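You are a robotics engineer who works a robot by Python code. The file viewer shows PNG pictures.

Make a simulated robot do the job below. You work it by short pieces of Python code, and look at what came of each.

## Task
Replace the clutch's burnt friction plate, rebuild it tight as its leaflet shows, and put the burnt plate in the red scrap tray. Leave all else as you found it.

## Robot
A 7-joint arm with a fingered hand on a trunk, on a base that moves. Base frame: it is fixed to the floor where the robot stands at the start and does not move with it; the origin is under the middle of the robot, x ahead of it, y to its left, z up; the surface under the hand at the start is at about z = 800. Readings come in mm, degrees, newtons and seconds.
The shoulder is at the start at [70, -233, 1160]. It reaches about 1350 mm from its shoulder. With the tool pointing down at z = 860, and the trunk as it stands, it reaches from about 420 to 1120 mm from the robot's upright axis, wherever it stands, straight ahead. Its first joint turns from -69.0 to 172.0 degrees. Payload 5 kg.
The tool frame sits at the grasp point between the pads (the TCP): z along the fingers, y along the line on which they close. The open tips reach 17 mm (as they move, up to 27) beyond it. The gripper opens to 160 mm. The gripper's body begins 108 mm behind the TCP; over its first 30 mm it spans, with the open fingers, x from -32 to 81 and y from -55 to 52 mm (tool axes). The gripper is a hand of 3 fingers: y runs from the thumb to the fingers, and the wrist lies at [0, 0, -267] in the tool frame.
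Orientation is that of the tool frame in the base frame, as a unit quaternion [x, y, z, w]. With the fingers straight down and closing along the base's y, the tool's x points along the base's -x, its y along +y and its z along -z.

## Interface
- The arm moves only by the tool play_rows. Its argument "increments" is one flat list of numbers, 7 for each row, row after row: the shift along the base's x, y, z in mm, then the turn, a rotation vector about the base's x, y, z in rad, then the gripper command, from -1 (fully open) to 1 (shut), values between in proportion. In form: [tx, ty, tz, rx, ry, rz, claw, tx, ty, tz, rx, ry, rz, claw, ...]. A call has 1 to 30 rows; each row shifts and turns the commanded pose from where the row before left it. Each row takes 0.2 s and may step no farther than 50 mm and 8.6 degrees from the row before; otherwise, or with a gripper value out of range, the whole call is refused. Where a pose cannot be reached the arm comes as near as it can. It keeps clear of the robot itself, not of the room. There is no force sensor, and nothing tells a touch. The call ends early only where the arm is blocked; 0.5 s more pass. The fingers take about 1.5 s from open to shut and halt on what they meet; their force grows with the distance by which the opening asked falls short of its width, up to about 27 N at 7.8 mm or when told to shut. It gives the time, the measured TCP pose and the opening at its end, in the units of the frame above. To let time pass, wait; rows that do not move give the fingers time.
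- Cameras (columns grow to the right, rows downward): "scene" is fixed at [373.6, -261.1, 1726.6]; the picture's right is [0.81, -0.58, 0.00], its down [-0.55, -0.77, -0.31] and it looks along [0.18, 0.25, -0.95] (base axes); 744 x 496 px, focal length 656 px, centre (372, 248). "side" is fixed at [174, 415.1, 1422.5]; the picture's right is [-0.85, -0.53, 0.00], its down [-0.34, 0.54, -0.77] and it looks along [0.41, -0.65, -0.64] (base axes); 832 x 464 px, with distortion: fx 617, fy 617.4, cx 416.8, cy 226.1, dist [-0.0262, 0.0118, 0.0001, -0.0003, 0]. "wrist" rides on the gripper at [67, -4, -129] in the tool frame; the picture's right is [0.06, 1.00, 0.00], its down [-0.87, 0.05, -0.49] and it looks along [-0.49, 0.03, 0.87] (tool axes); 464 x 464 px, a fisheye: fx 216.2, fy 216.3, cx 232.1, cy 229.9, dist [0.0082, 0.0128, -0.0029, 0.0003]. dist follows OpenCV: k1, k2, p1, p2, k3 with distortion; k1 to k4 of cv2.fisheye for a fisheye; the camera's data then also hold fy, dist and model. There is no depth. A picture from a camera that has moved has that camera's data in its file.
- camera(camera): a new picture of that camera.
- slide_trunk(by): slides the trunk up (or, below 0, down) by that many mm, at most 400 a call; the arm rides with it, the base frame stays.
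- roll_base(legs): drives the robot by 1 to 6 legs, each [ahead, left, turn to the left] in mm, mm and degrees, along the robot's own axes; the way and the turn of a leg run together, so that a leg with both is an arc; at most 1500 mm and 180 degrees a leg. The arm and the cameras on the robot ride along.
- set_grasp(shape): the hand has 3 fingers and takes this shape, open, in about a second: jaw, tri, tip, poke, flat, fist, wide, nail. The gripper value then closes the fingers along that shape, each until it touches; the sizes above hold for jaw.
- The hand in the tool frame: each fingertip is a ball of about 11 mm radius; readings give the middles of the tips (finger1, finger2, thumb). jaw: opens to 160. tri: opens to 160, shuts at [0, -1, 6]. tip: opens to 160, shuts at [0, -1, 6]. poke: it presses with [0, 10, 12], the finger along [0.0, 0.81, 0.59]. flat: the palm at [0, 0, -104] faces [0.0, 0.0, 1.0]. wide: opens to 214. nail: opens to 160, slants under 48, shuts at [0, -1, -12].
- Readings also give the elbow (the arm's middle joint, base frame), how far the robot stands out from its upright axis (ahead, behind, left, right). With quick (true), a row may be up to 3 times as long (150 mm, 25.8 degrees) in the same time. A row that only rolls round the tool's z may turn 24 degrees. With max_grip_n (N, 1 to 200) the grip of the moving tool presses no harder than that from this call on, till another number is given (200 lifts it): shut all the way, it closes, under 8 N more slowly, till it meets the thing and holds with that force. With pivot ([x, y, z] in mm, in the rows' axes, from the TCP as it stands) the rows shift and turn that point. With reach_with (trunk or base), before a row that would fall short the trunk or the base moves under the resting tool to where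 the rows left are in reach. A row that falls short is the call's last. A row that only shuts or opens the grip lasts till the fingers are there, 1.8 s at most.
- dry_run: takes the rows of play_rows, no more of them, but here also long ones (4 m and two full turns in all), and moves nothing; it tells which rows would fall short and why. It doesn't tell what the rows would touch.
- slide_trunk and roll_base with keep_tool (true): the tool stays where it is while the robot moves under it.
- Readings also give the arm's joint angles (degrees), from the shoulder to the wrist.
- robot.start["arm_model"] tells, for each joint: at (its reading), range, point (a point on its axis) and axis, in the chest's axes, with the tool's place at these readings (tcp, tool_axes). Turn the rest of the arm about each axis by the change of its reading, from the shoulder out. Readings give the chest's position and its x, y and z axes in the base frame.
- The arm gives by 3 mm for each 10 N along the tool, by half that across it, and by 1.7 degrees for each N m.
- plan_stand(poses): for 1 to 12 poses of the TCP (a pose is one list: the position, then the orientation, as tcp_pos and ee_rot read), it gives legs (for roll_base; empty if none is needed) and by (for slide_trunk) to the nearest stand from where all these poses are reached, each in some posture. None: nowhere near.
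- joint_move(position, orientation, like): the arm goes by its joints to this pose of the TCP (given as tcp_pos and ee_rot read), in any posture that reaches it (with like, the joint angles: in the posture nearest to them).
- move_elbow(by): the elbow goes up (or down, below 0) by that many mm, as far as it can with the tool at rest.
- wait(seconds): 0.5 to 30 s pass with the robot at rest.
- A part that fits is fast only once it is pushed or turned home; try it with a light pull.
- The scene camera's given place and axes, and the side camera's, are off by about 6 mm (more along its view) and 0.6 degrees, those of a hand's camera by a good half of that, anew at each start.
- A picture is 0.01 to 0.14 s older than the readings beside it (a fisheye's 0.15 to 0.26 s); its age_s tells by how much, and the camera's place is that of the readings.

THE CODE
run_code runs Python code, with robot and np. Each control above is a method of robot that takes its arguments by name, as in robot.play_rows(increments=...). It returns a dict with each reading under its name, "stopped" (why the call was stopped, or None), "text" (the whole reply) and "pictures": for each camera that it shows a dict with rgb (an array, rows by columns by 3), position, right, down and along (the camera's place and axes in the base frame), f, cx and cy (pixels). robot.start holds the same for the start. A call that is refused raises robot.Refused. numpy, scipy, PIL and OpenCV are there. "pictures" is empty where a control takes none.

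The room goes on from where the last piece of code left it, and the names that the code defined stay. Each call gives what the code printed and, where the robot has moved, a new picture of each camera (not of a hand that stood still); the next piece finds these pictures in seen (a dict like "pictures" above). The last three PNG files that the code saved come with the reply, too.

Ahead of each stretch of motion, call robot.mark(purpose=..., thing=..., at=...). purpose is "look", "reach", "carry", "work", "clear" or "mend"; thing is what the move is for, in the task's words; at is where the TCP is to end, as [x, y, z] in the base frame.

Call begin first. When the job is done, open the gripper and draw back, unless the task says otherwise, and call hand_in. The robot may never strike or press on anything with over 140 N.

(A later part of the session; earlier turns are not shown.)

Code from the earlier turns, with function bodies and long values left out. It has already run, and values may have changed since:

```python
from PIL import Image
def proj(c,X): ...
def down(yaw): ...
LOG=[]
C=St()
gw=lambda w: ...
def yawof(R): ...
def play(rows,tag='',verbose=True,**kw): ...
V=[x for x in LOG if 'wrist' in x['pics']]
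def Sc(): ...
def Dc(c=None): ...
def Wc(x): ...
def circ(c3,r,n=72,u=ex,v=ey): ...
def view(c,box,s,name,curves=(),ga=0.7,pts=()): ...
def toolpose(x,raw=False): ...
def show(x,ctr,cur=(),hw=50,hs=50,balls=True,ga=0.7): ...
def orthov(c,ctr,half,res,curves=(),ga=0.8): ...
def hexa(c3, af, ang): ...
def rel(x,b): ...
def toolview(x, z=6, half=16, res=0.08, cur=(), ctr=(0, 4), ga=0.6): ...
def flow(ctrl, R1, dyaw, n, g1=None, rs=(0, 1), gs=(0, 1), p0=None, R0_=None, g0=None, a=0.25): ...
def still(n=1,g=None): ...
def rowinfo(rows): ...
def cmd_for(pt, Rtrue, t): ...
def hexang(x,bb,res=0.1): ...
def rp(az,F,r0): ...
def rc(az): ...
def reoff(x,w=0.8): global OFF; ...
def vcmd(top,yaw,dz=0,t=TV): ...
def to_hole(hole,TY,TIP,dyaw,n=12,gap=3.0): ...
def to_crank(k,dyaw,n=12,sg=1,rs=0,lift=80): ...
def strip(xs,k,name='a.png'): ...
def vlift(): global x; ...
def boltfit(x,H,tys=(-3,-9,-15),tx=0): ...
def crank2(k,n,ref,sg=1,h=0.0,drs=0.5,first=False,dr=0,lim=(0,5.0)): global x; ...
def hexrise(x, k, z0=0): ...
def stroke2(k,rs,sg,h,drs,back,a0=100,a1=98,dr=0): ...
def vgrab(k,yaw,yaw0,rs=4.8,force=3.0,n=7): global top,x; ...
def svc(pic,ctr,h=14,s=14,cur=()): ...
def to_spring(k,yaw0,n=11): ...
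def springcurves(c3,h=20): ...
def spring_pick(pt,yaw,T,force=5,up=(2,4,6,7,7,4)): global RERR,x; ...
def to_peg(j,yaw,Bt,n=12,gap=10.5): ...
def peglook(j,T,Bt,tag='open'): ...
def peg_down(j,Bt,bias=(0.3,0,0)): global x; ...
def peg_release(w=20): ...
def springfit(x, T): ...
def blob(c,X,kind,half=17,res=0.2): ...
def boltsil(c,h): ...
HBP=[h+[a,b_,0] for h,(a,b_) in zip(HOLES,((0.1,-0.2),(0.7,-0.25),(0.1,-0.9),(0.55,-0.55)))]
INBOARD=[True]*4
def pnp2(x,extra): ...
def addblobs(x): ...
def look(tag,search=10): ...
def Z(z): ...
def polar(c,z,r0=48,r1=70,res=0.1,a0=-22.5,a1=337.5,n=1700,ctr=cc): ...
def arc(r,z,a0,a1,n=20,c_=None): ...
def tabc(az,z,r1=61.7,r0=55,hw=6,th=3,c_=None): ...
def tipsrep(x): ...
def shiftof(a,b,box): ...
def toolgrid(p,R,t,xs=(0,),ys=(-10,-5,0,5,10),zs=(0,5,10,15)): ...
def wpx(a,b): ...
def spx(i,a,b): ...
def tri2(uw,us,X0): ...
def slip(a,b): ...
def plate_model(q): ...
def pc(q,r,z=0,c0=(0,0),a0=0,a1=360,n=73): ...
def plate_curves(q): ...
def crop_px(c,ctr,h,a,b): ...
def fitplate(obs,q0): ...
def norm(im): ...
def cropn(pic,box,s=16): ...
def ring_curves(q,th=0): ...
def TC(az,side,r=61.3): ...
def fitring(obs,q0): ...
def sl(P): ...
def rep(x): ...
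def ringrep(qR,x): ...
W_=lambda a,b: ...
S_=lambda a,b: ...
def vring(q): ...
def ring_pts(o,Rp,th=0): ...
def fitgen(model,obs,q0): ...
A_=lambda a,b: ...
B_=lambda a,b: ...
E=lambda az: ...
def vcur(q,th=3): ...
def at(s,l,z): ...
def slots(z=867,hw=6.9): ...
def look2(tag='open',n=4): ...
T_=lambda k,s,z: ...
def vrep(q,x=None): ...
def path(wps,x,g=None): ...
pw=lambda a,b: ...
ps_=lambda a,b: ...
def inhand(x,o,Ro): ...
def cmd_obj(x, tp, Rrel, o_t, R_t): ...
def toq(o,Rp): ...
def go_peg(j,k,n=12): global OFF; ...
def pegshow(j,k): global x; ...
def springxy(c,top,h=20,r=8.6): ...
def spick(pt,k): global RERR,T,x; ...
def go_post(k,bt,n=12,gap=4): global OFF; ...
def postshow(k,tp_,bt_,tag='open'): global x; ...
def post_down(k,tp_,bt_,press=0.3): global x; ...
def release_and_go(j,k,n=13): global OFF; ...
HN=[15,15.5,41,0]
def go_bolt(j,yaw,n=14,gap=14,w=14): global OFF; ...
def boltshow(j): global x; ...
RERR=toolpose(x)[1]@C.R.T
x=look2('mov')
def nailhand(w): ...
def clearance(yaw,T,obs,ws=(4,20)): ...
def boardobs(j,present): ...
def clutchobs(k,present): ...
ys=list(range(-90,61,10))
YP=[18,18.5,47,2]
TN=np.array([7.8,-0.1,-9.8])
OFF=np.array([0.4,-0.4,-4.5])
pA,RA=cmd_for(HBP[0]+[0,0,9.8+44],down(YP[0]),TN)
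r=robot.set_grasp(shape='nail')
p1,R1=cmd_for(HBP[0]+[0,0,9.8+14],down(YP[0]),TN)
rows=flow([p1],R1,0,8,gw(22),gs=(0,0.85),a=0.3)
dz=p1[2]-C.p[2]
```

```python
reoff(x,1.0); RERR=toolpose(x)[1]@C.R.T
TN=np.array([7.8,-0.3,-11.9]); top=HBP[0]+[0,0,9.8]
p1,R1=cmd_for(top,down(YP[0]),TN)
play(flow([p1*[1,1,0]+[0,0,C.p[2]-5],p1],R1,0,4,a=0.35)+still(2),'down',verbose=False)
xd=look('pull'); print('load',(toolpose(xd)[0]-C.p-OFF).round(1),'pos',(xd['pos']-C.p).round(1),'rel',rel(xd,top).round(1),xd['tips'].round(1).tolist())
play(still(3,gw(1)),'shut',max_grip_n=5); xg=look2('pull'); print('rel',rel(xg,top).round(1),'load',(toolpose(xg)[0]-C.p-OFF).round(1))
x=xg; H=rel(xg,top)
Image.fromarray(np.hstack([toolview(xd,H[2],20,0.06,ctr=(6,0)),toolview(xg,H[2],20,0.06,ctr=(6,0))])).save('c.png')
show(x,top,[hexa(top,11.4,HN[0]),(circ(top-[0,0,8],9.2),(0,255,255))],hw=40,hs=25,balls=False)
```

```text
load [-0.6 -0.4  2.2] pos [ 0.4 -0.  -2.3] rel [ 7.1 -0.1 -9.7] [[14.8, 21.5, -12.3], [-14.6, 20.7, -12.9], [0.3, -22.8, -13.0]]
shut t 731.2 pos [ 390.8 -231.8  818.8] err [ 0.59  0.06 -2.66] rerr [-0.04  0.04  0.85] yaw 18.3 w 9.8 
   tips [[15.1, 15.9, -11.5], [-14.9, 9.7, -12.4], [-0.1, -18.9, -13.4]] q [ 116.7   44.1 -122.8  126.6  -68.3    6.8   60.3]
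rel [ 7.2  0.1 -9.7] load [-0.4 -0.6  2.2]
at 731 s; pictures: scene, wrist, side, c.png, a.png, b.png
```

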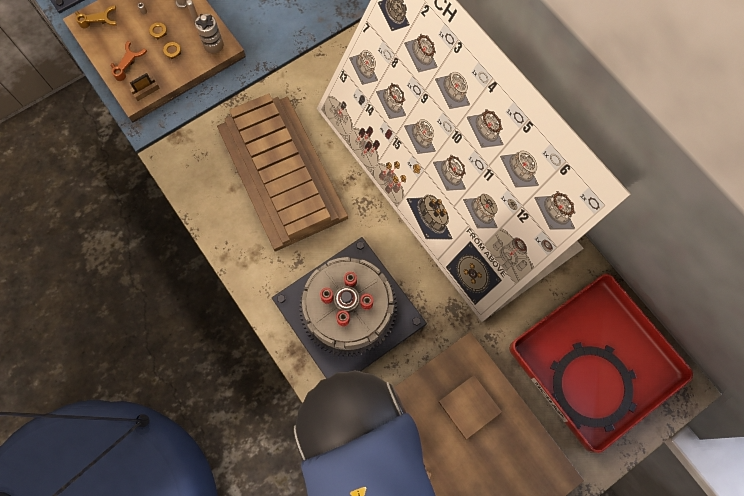

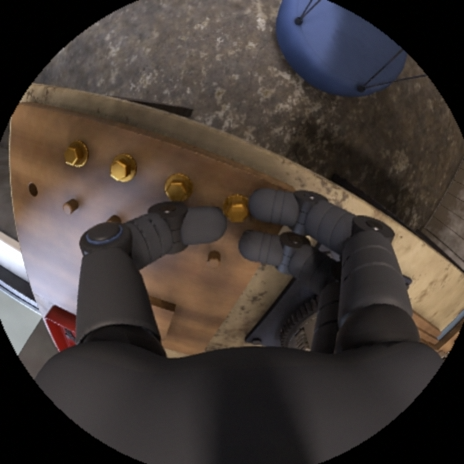

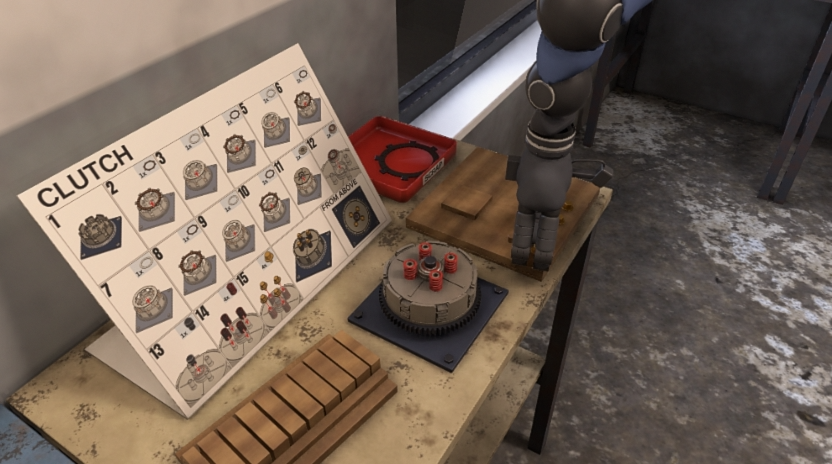

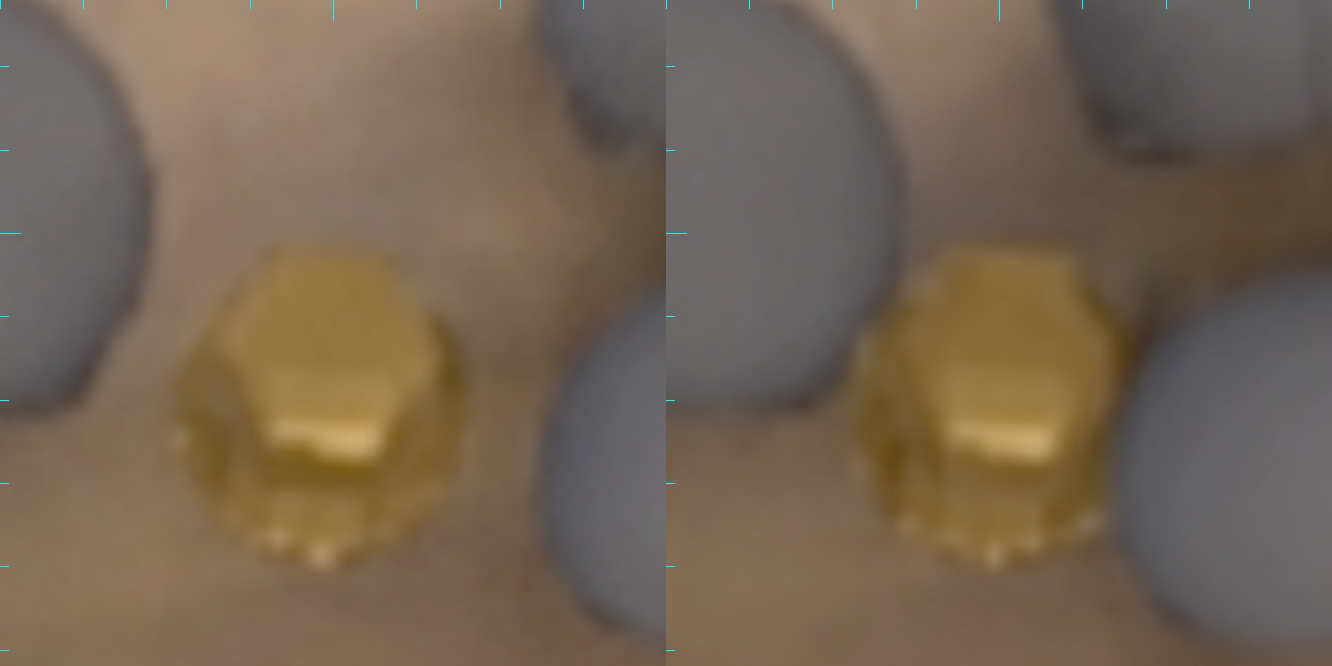

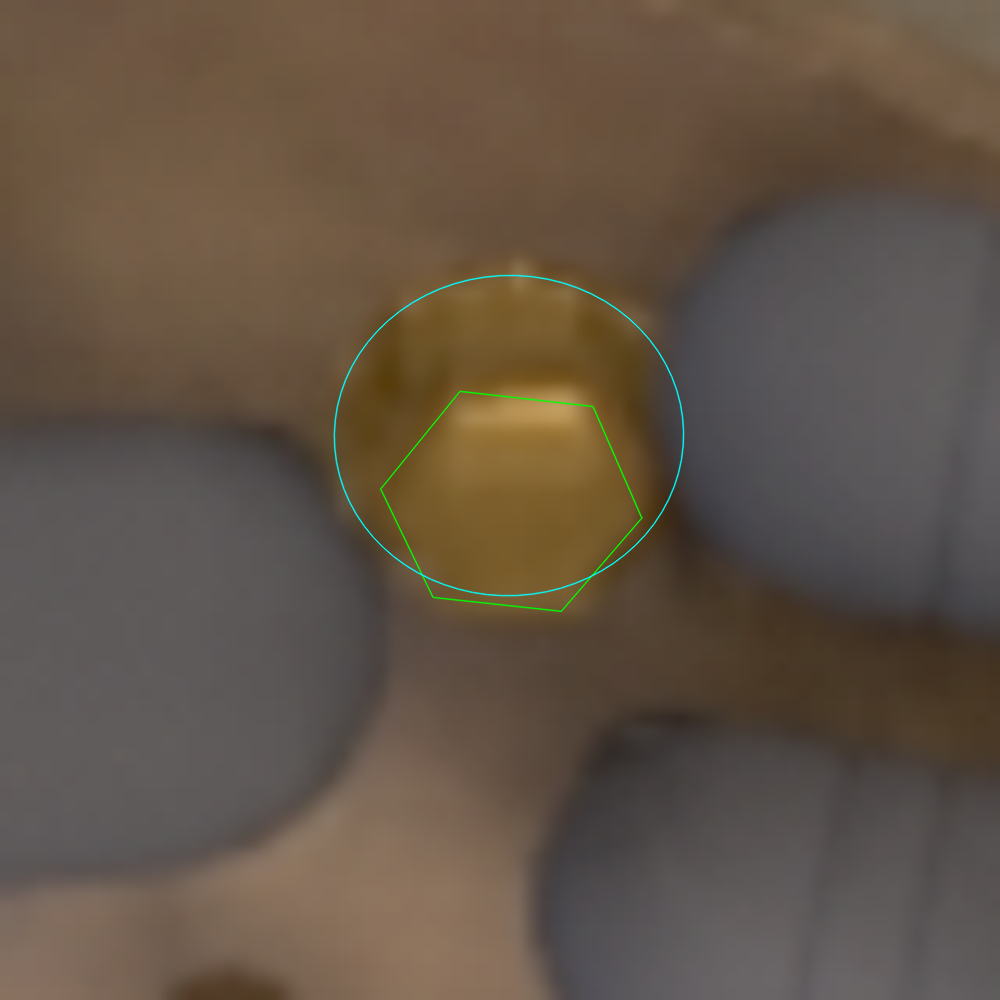

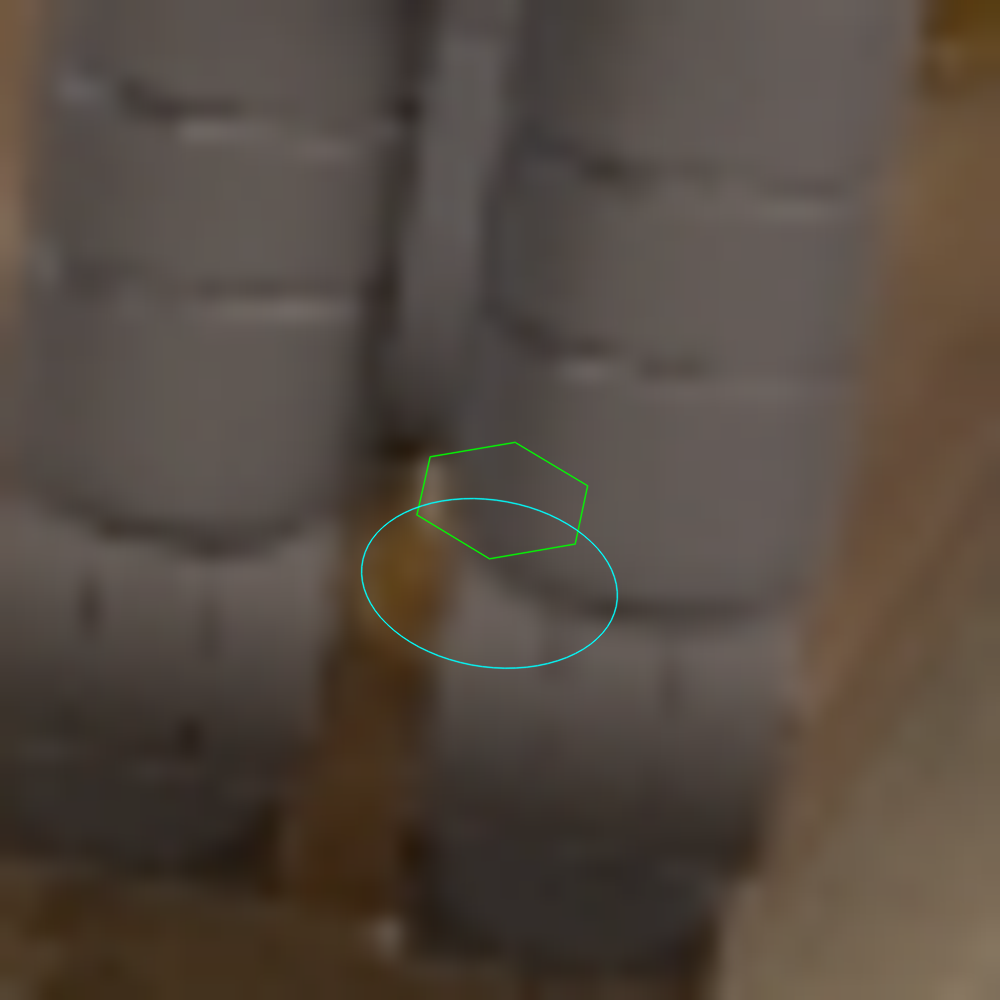

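```python
robot.mark(purpose='carry',thing='clutch bolt',at=[456.,-62.,891.])
play([[0,0,dz,0,0,0,gw(1)] for dz in (2,2.5,3)]+still(2),'up'); x=look2('mov'); p,R=toolpose(x); print(p.round(1),(p-C.p).round(1))
cur=[hexa(p+R@H,11.4,HN[0]),(circ(p+R@H-[0,0,8],9.2),(0,255,255)),(circ(HBP[0],9.2),(255,255,0))]
show(x,p+R@H,cur,hw=40,hs=25,balls=False)
Image.fromarray(np.hstack([toolview(xg,H[2],20,0.06,ctr=(6,0)),toolview(x,H[2],20,0.06,ctr=(6,0))])).save('c.png')
```

```text
up t 732.5 pos [ 392.1 -232.4  823.3] err [ 1.89 -0.54 -5.66] rerr [-0.17  0.14  0.85] yaw 18.3 w 5.4 
   tips [[15.2, 14.6, -12.2], [-14.6, 7.7, -11.7], [0.1, -16.7, -13.3]] q [ 117.1   44.1 -122.5  126.6  -68.7    7.3   60.4]
[ 391.9 -233.1  824.8] [ 1.7 -1.2 -4.1]
at 733 s; pictures: scene, wrist, side, a.png, b.png, c.png
```

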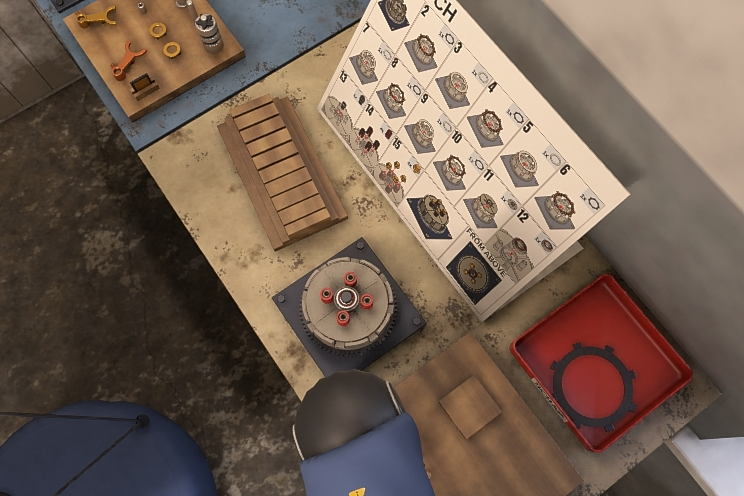

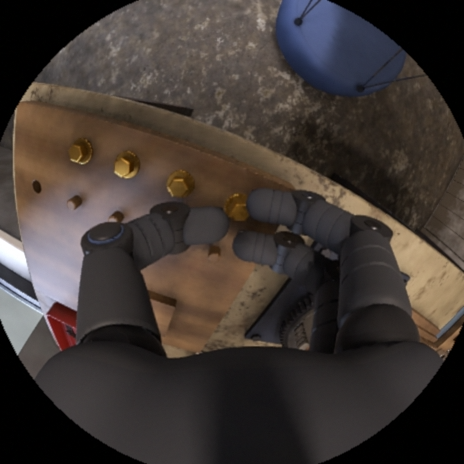

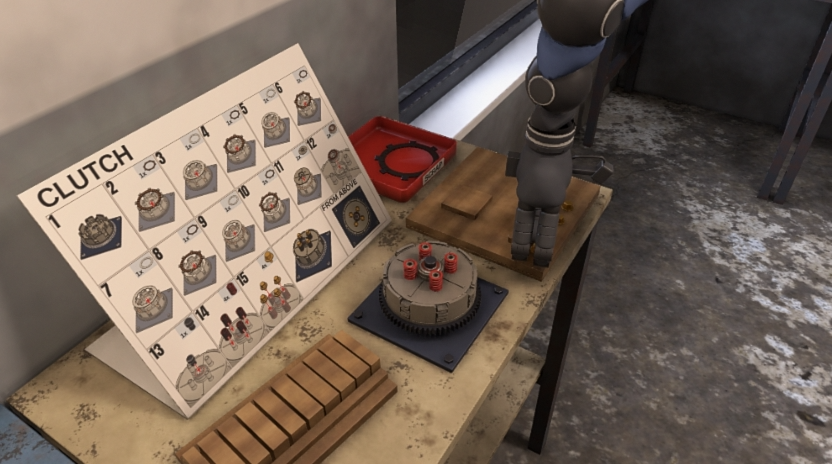

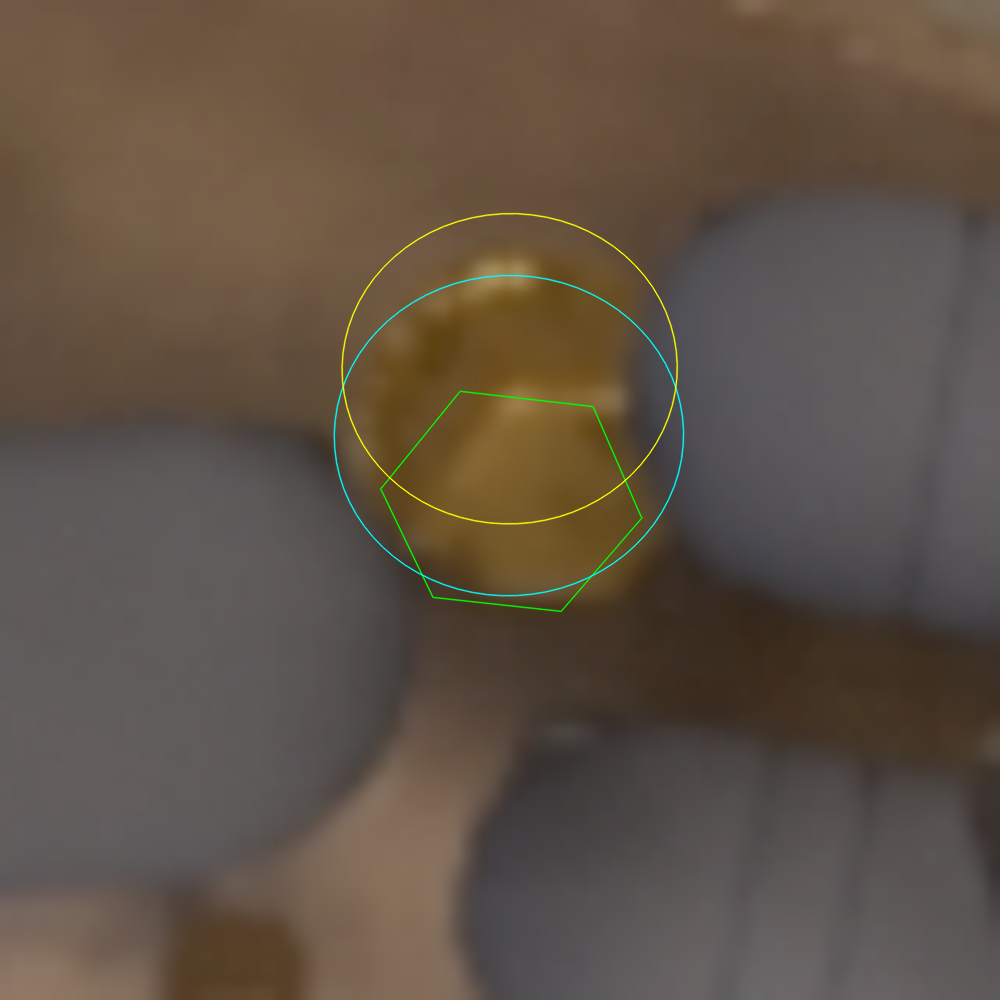

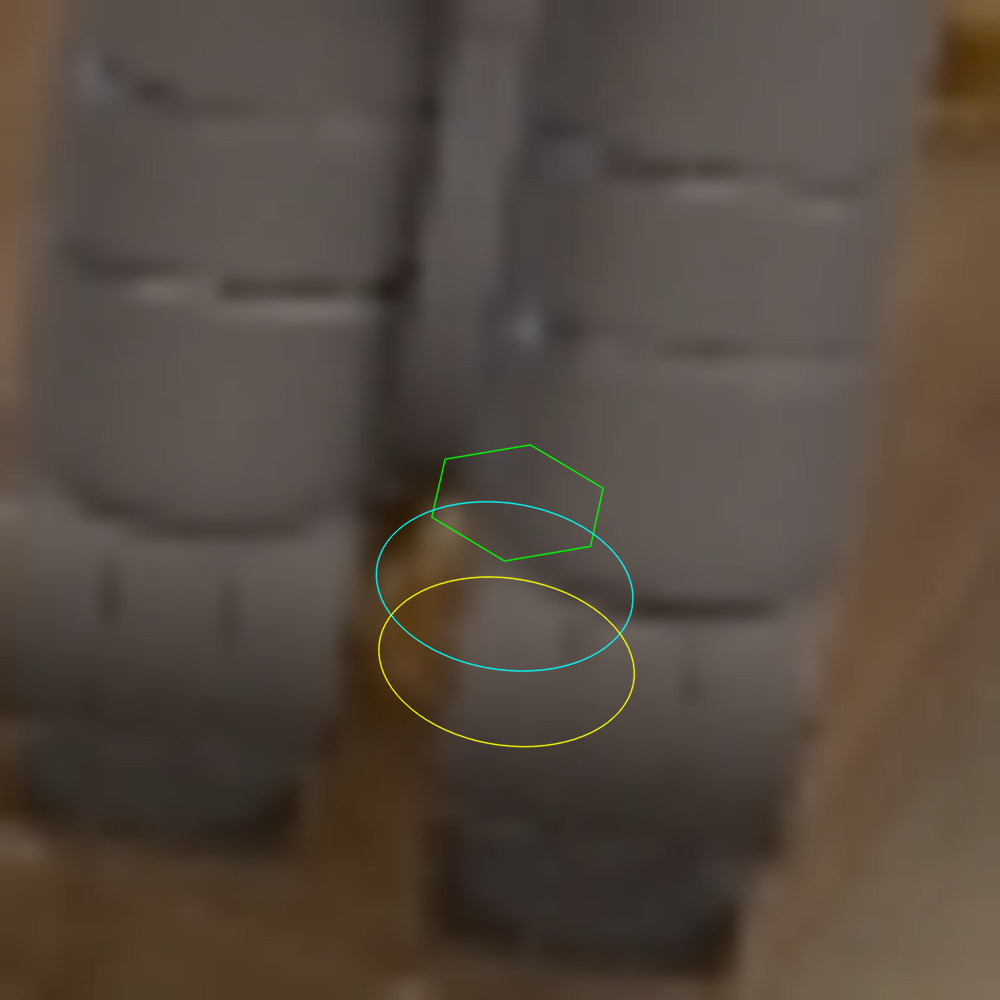

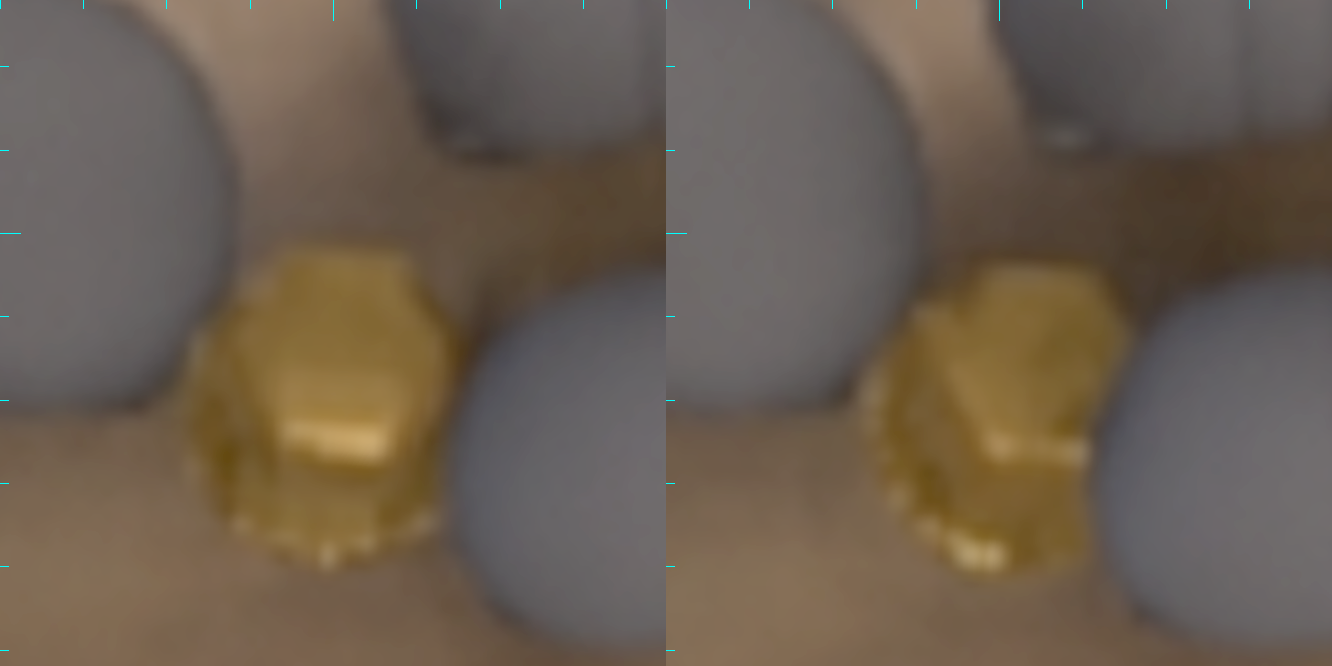

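```python
x1=x
play([[0,0,dz,0,0,0,gw(1)] for dz in (2,2.5,3,2.5)]+still(2),'up'); x=look2('mov'); p,R=toolpose(x); print(p.round(1),(p-C.p).round(1))
cur=[hexa(p+R@H,11.4,HN[0]),(circ(p+R@H-[0,0,8],9.2),(0,255,255)),(circ(HBP[0],3.2),(255,255,0))]
show(x,p+R@H,cur,hw=40,hs=25,balls=False)
Image.fromarray(np.hstack([toolview(x1,H[2],20,0.06,ctr=(6,0)),toolview(x,H[2],20,0.06,ctr=(6,0))])).save('c.png'); INBOARD[0]=False
```

```text
up t 734.2 pos [ 391.5 -230.6  834.4] err [ 1.29  1.26 -4.56] rerr [-0.17  0.14  0.85] yaw 18.3 w 0.0 
   tips [[14.7, 7.8, -11.4], [-15.5, 5.7, -11.4], [-0.1, -10.1, -14.0]] q [ 117.8   44.1 -121.9  126.7  -69.3    8.2   60.6]
[ 392.  -231.5  834.9] [ 1.8  0.4 -4.1]
at 734 s; pictures: scene, wrist, side, a.png, b.png, c.png
```

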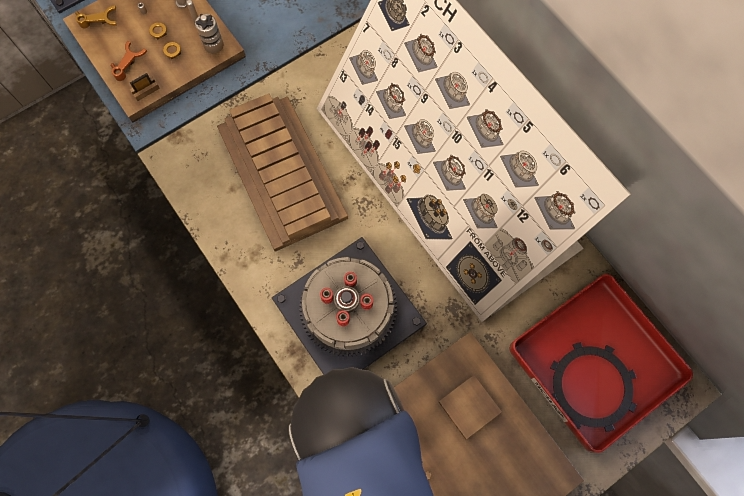

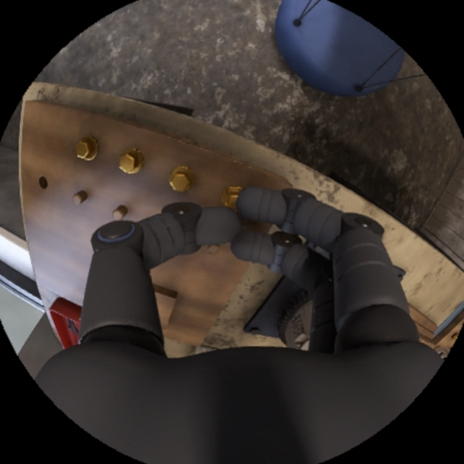

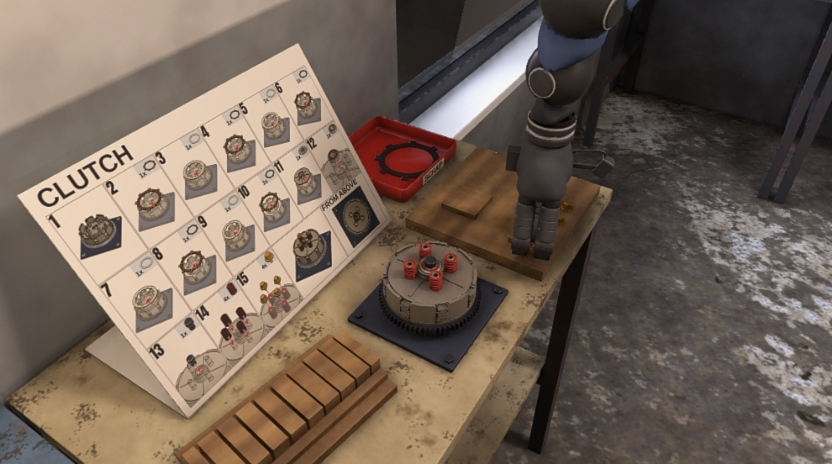

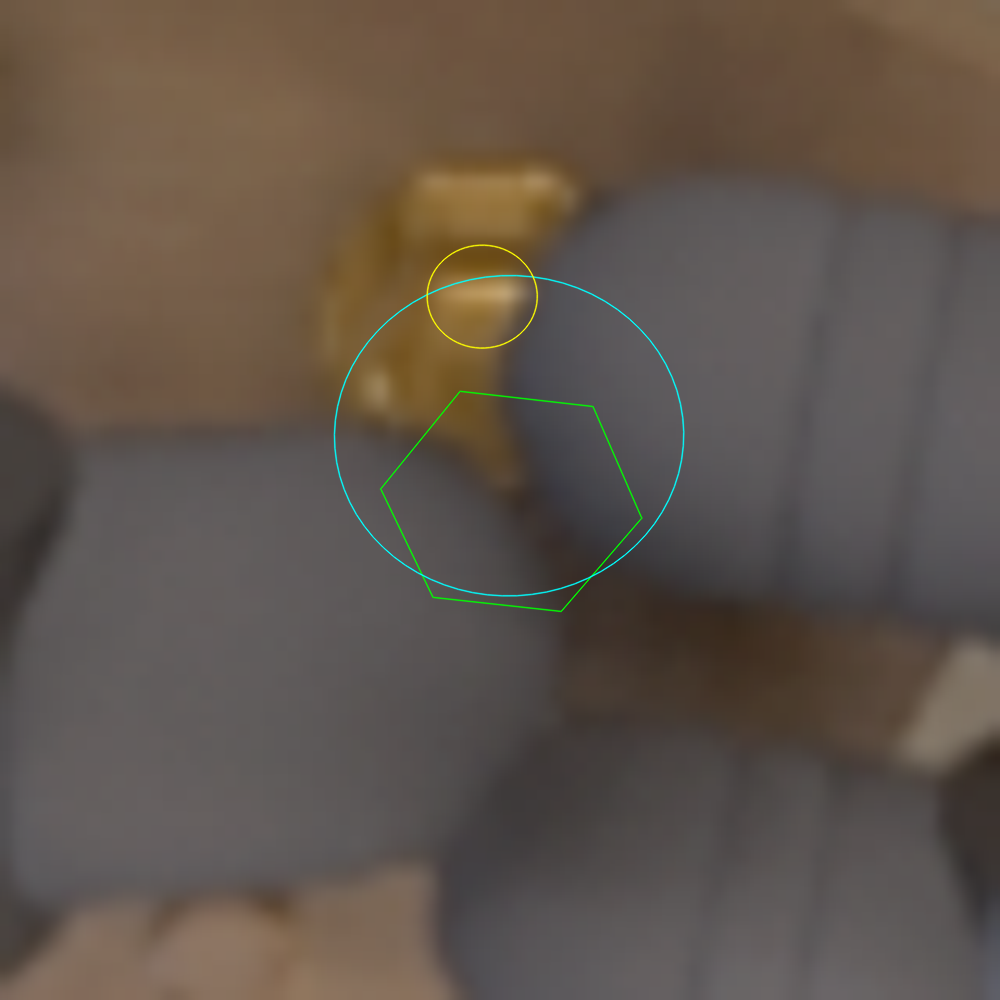

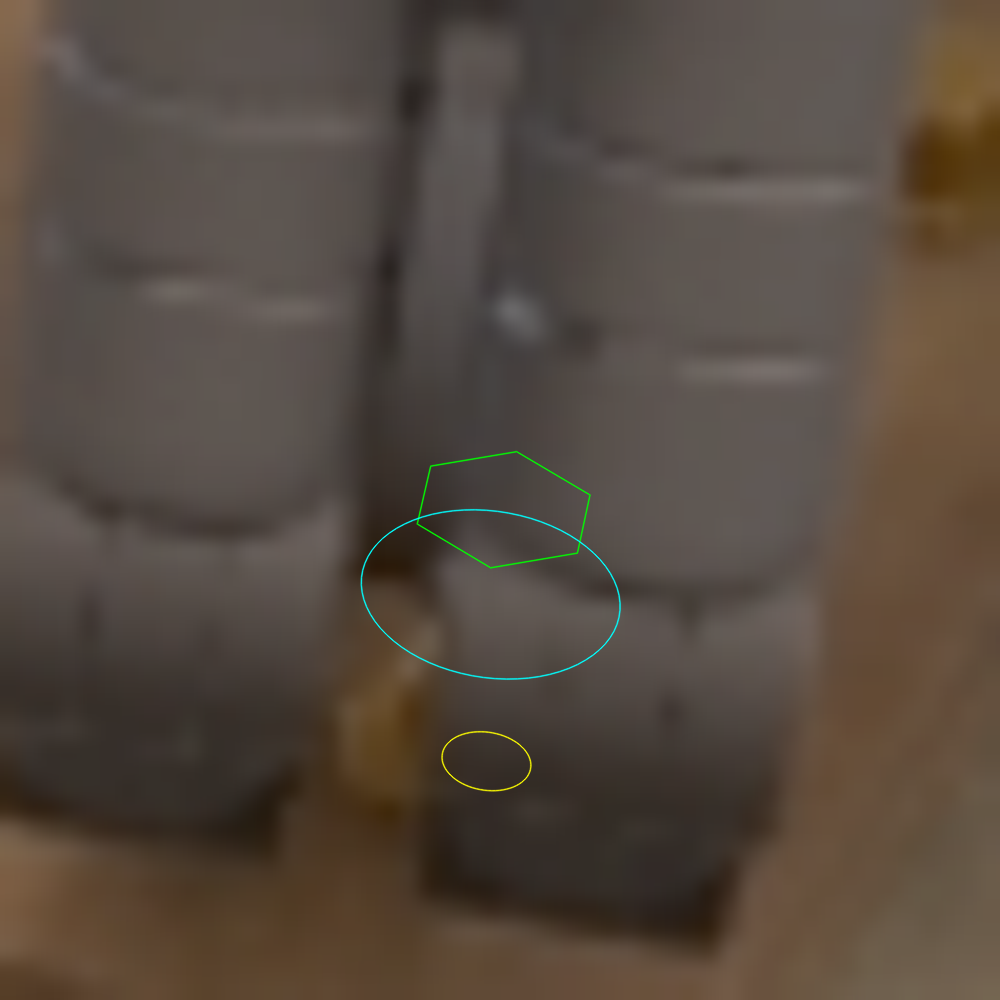

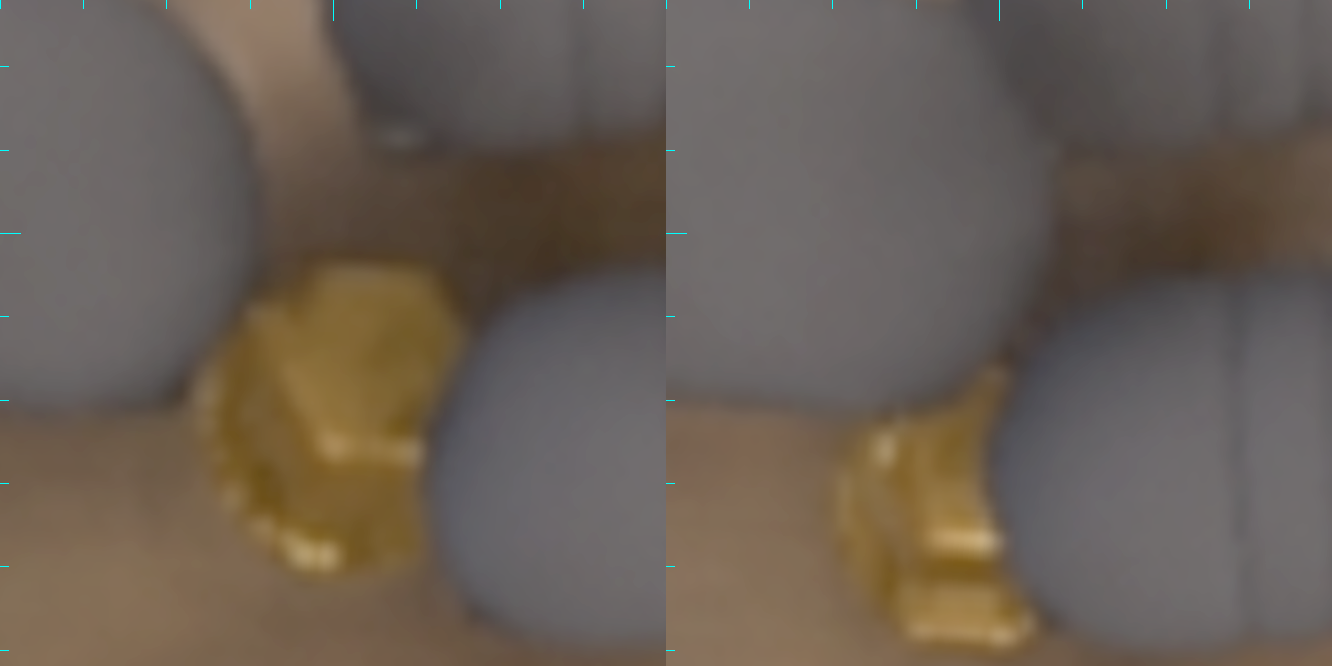

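```python
INBOARD[0]=True
print(sorted(set((e.get('text') or '').split('shape: ')[-1][:5] for e in LOG if 'shape: ' in (e.get('text') or ''))) if 'text' in LOG[-1] else LOG[-1].keys())
idx=[i for i,v in enumerate(V) if i>180 and v['tips'][0][2]<-8]
for i in idx: print(i,V[i]['tag'],toolpose(V[i])[0].round(0),round(yawof(toolpose(V[i])[1])),V[i]['w'],end=' | ')
def grid(v,xs,ys,zs):
    p,R=toolpose(v); cu=[]
    for xx in xs:
        for z in zs: cu.append((p+np.array([[xx,ys[0],z],[xx,ys[-1],z]])@R.T,(0,255,0) if z==0 else (0,160,255)))
        for y in ys: cu.append((p+np.array([[xx,y,zs[0]],[xx,y,zs[-1]]])@R.T,(0,160,255)))
    return cu
v=V[223]; d=Dc(v['pics']['side']); p,R=toolpose(v); u=proj(d,p)[0].round().astype(int); print(v['tips'])
view(d,(u[0]-36,u[1]-24,u[0]+36,u[1]+14),20,'a.png',[],0.55)
view(d,(u[0]-36,u[1]-24,u[0]+36,u[1]+14),20,'b.png',grid(v,[20.5],[15,20,25,30,35],[-4,0,4])+grid(v,[7],[-35,-30,-25,-20,-15],[-4,0,4]),0.55)
```

```text
dict_keys(['tag', 'pos', 'R', 'tips', 'w', 'q', 'pics', 'cp', 'cR', 'obs', 'd', 'nx'])
186 mov [469. -75. 910.] -90 50.4 | 187 mov [468. -67. 890.] -64 37.8 | 188 open [467. -67. 875.] -64 37.8 | 189 pull [466. -68. 875.] -64 21.5 | 190 pull [466. -68. 884.] -64 18.0 | 191 pull [466. -67. 911.] -64 13.3 | 192 pull [467. -68. 866.] -64 35.0 | 193 pull [466. -67. 865.] -64 22.8 | 194 pull [465. -67. 878.] -64 19.2 | 195 pull [466. -68. 901.] -64 18.7 | 196 mov [ 517. -273.  845.] -64 17.7 | 197 pull [ 519. -273.  839.] -64 18.4 | 198 open [ 519. -273.  837.] -64 41.7 | 208 open [459. -80. 909.] -67 0.0 | 209 mov [418. -96. 971.] -67 0.0 | 210 mov [ 697. -410.  885.] 0 0.0 | 211 mov [ 701. -327.  809.] 0 0.0 | 212 mov [ 702. -311.  812.] 0 24.1 | 213 open [512. 155. 946.] -9 40.5 | 214 open [511. 154. 884.] -9 0.2 | 215 open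 [511. 153. 947.] -9 0.2 | 216 open [ 494. -132.  953.] 22 0.2 | 217 open [ 494. -132.  953.] 22 0.2 | 218 open [ 496. -134.  936.] 23 0.2 | 219 open [ 489. -120.  932.] 23 0.2 | 220 open [477. -88. 910.] 23 0.2 | 223 mov [ 519. -275.  851.] -65 38.9 | 224 pull [ 520. -275.  833.] -65 21.6 | 225 pull [ 520. -275.  846.] -65 20.0 | 226 pull [464. -69. 898.] -64 20.2 | 227 pull [465. -67. 899.] -65 19.8 | 228 pull [464. -68. 889.] -65 19.8 | 229 pull [464. -67. 871.] -65 19.8 | 230 pull [464. -67. 870.] -65 20.4 | 256 mov [ 392. -233.  834.] 18 23.9 | 257 pull [ 391. -233.  820.] 18 22.4 | 258 pull [ 391. -233.  820.] 18 9.8 | 259 mov [ 392. -233.  825.] 18 5.4 | 260 mov [ 392. -231.  835.] 18 0.0 | [[ 15.2  30.  -11.7]
 [-15.3  29.7 -12. ]
 [ -0.2 -30.8 -13.1]]
at 734 s; pictures: a.png, b.png
```

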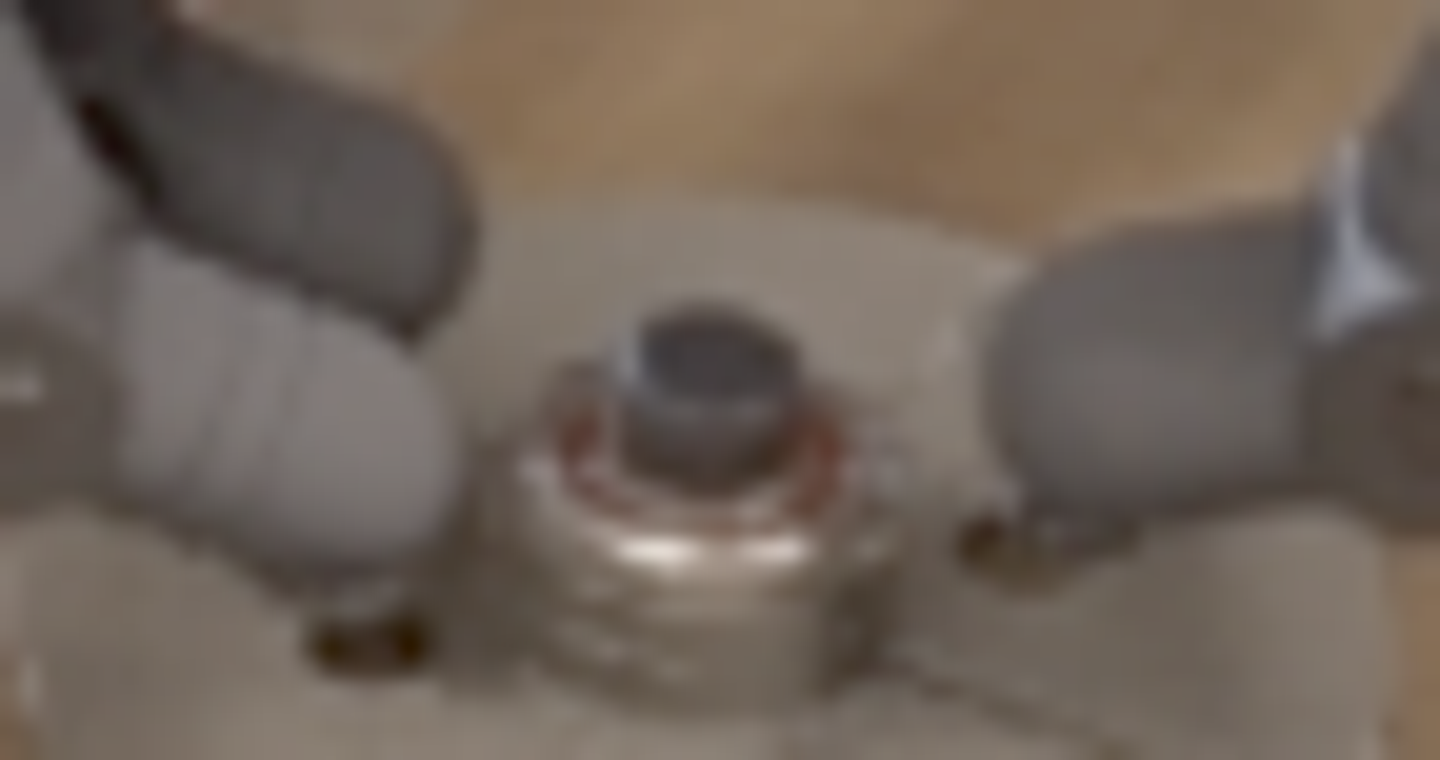

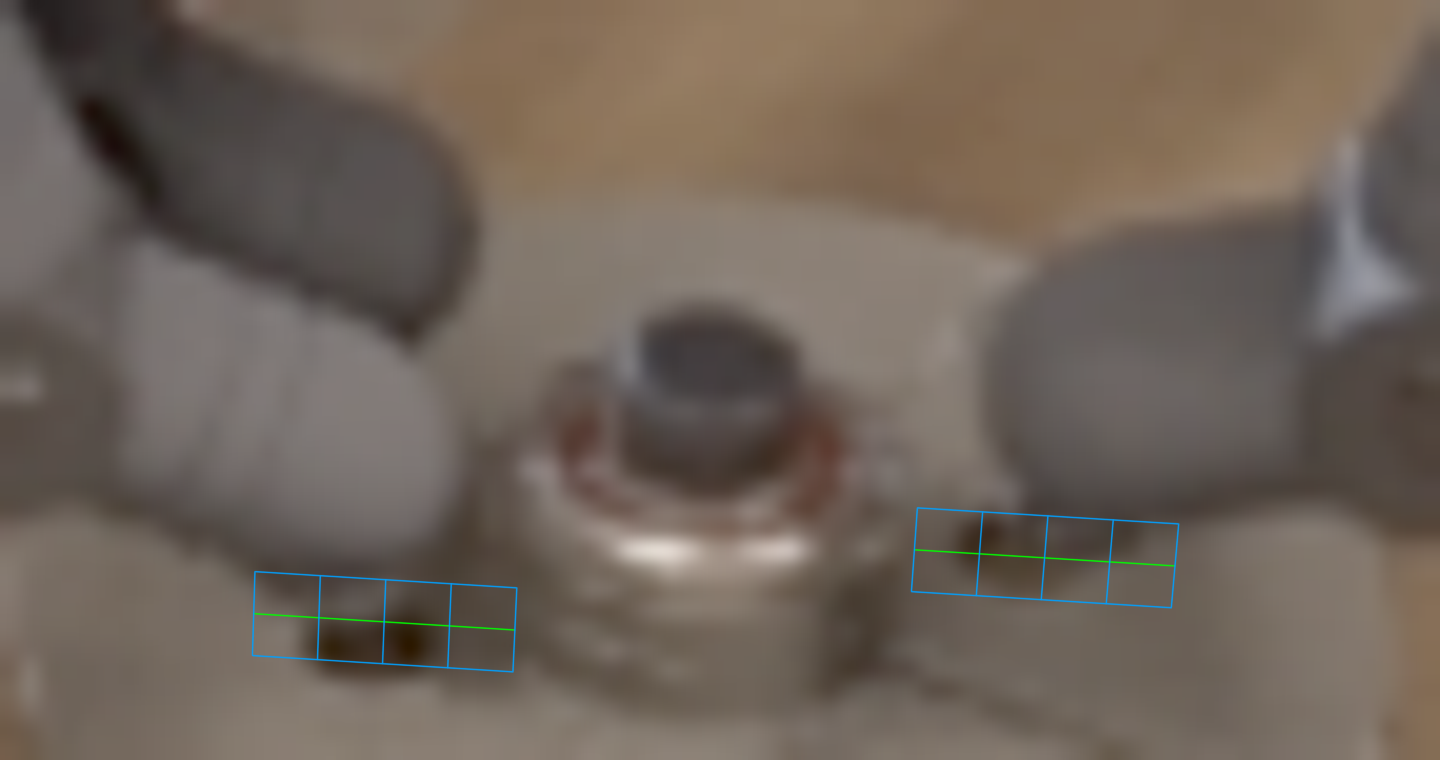

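```python
def nailhand(w,z0=5.3):
    yf=9.8+w/2; yt=-12.5-w/2; caps=[]
    for xx in (15,-15):
        a=np.array([xx,yf,12+z0]); b=a+[0,25,7]; caps+=[(a,b,9.9),(b,b+[0,20,38],10.8)]
    a=np.array([0,yt,13.4+z0]); b=a+[0,-25,8]; caps+=[(a,b,11.5),(b,b+[0,-20,36],12.3)]
    return caps
print('      ',' '.join('%4d'%y for y in ys))
for j in range(4): print('f1 b',j,' '.join('%4.0f'%clearance(y,(8,0),boardobs(j,range(j,4)),ws=(2,14)) for y in ys))
for k in 'ABCD': print('f1',k,'  ',' '.join('%4.0f'%clearance(y,(8,0),clutchobs(k,[i for i in 'ABCD' if i!=k]),ws=(2,14)) for y in ys))
print(hexang(V[258],top),hexang(V[257],top),hexang(V[256],top))
Image.fromarray(np.hstack([orthov(Wc(v),top,13,0.05,[hexa(top,11.4,22)],0.7) for v in (V[257],V[258],x)])).save('a.png')
```

```text
-90  -80  -70  -60  -50  -40  -30  -20  -10    0   10   20   30   40   50   60
f1 b 0    4    7    4    1    0    1    2    1    1    2    5    9    7    6    7    4
f1 b 1    3    6    4    1    0    0    1    1    1    3    5    9    6    6    7    4
f1 b 2    3    6    4    1    0    1    2    1    1    2    5    9    7    6    8    4
f1 b 3    3    6    4    1    0    0    2    4    5    8   12   16   14   11    7    4
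f1 A       2    4    7    5    5    3    1    0    0    2    4    8   11    8    5    2
f1 B       2    4    2    0   -1   -2   -2   -0    1    2    4    6    5    5    3    1
f1 C       1    4    8   11    8    5    2    1    1    2    4    2    0   -1   -2   -2
f1 D       2    4    2    0   -1   -2   -2   -0    1    2    5    2    0   -1   -2   -2
(np.float64(24.5), np.float64(0.2)) (np.float64(23.6), np.float64(0.21)) (np.float64(22.7), np.float64(0.19))
at 734 s; pictures: a.png
```

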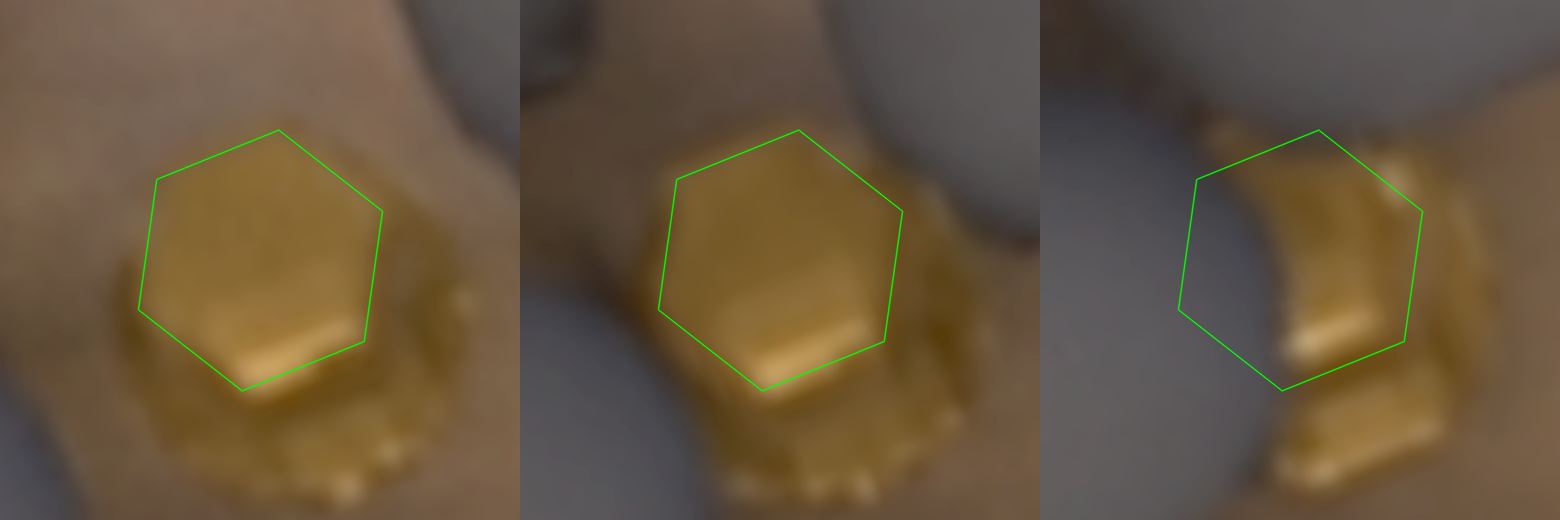

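```python
robot.mark(purpose='mend',thing='clutch bolt',at=[386.2,-243.1,825.])
HN[0]=23; YP=[-75,-82,-66,22]; TN=np.array([8.0,-0.1,-4.4]); top=HBP[0]+[0,0,9.8]
OFF=np.array([0.6,-0.3,-4.3])
p1,R1=cmd_for(top+[0,0,11],down(YP[0]),TN)
rows=flow([C.p+[0,0,5],p1+[0,0,4],p1],R1,YP[0]-yawof(RERR@C.R),13,gw(17),gs=(0,0.15),a=0.2)+still(2,gw(17)); rowinfo(rows)
play(rows,'turn',max_grip_n=200); boltshow(0)
```

```text
15 rows, max step 1.4 mm, 8.4 deg
turn t 737.3 pos [ 386.3 -243.1  833.3] err [ 0.63 -0.3  -6.9 ] rerr [0.12 0.33 0.76] yaw -74.8 w 16.3 
   tips [[15.4, 19.1, -11.6], [-15.2, 18.4, -11.7], [-0.3, -20.9, -13.1]] q [ 116.2   46.5 -119.1  127.2  -71.9    8.   152.5]
tcp [ 385.2 -242.3  834.6] yaw -74.9 OFF [-0.4  0.5 -5.6] top in tool [7.  0.7 5.3] 8 hex (np.float64(20.4), np.float64(0.33))
at 737 s; pictures: scene, wrist, side, a.png, b.png
```

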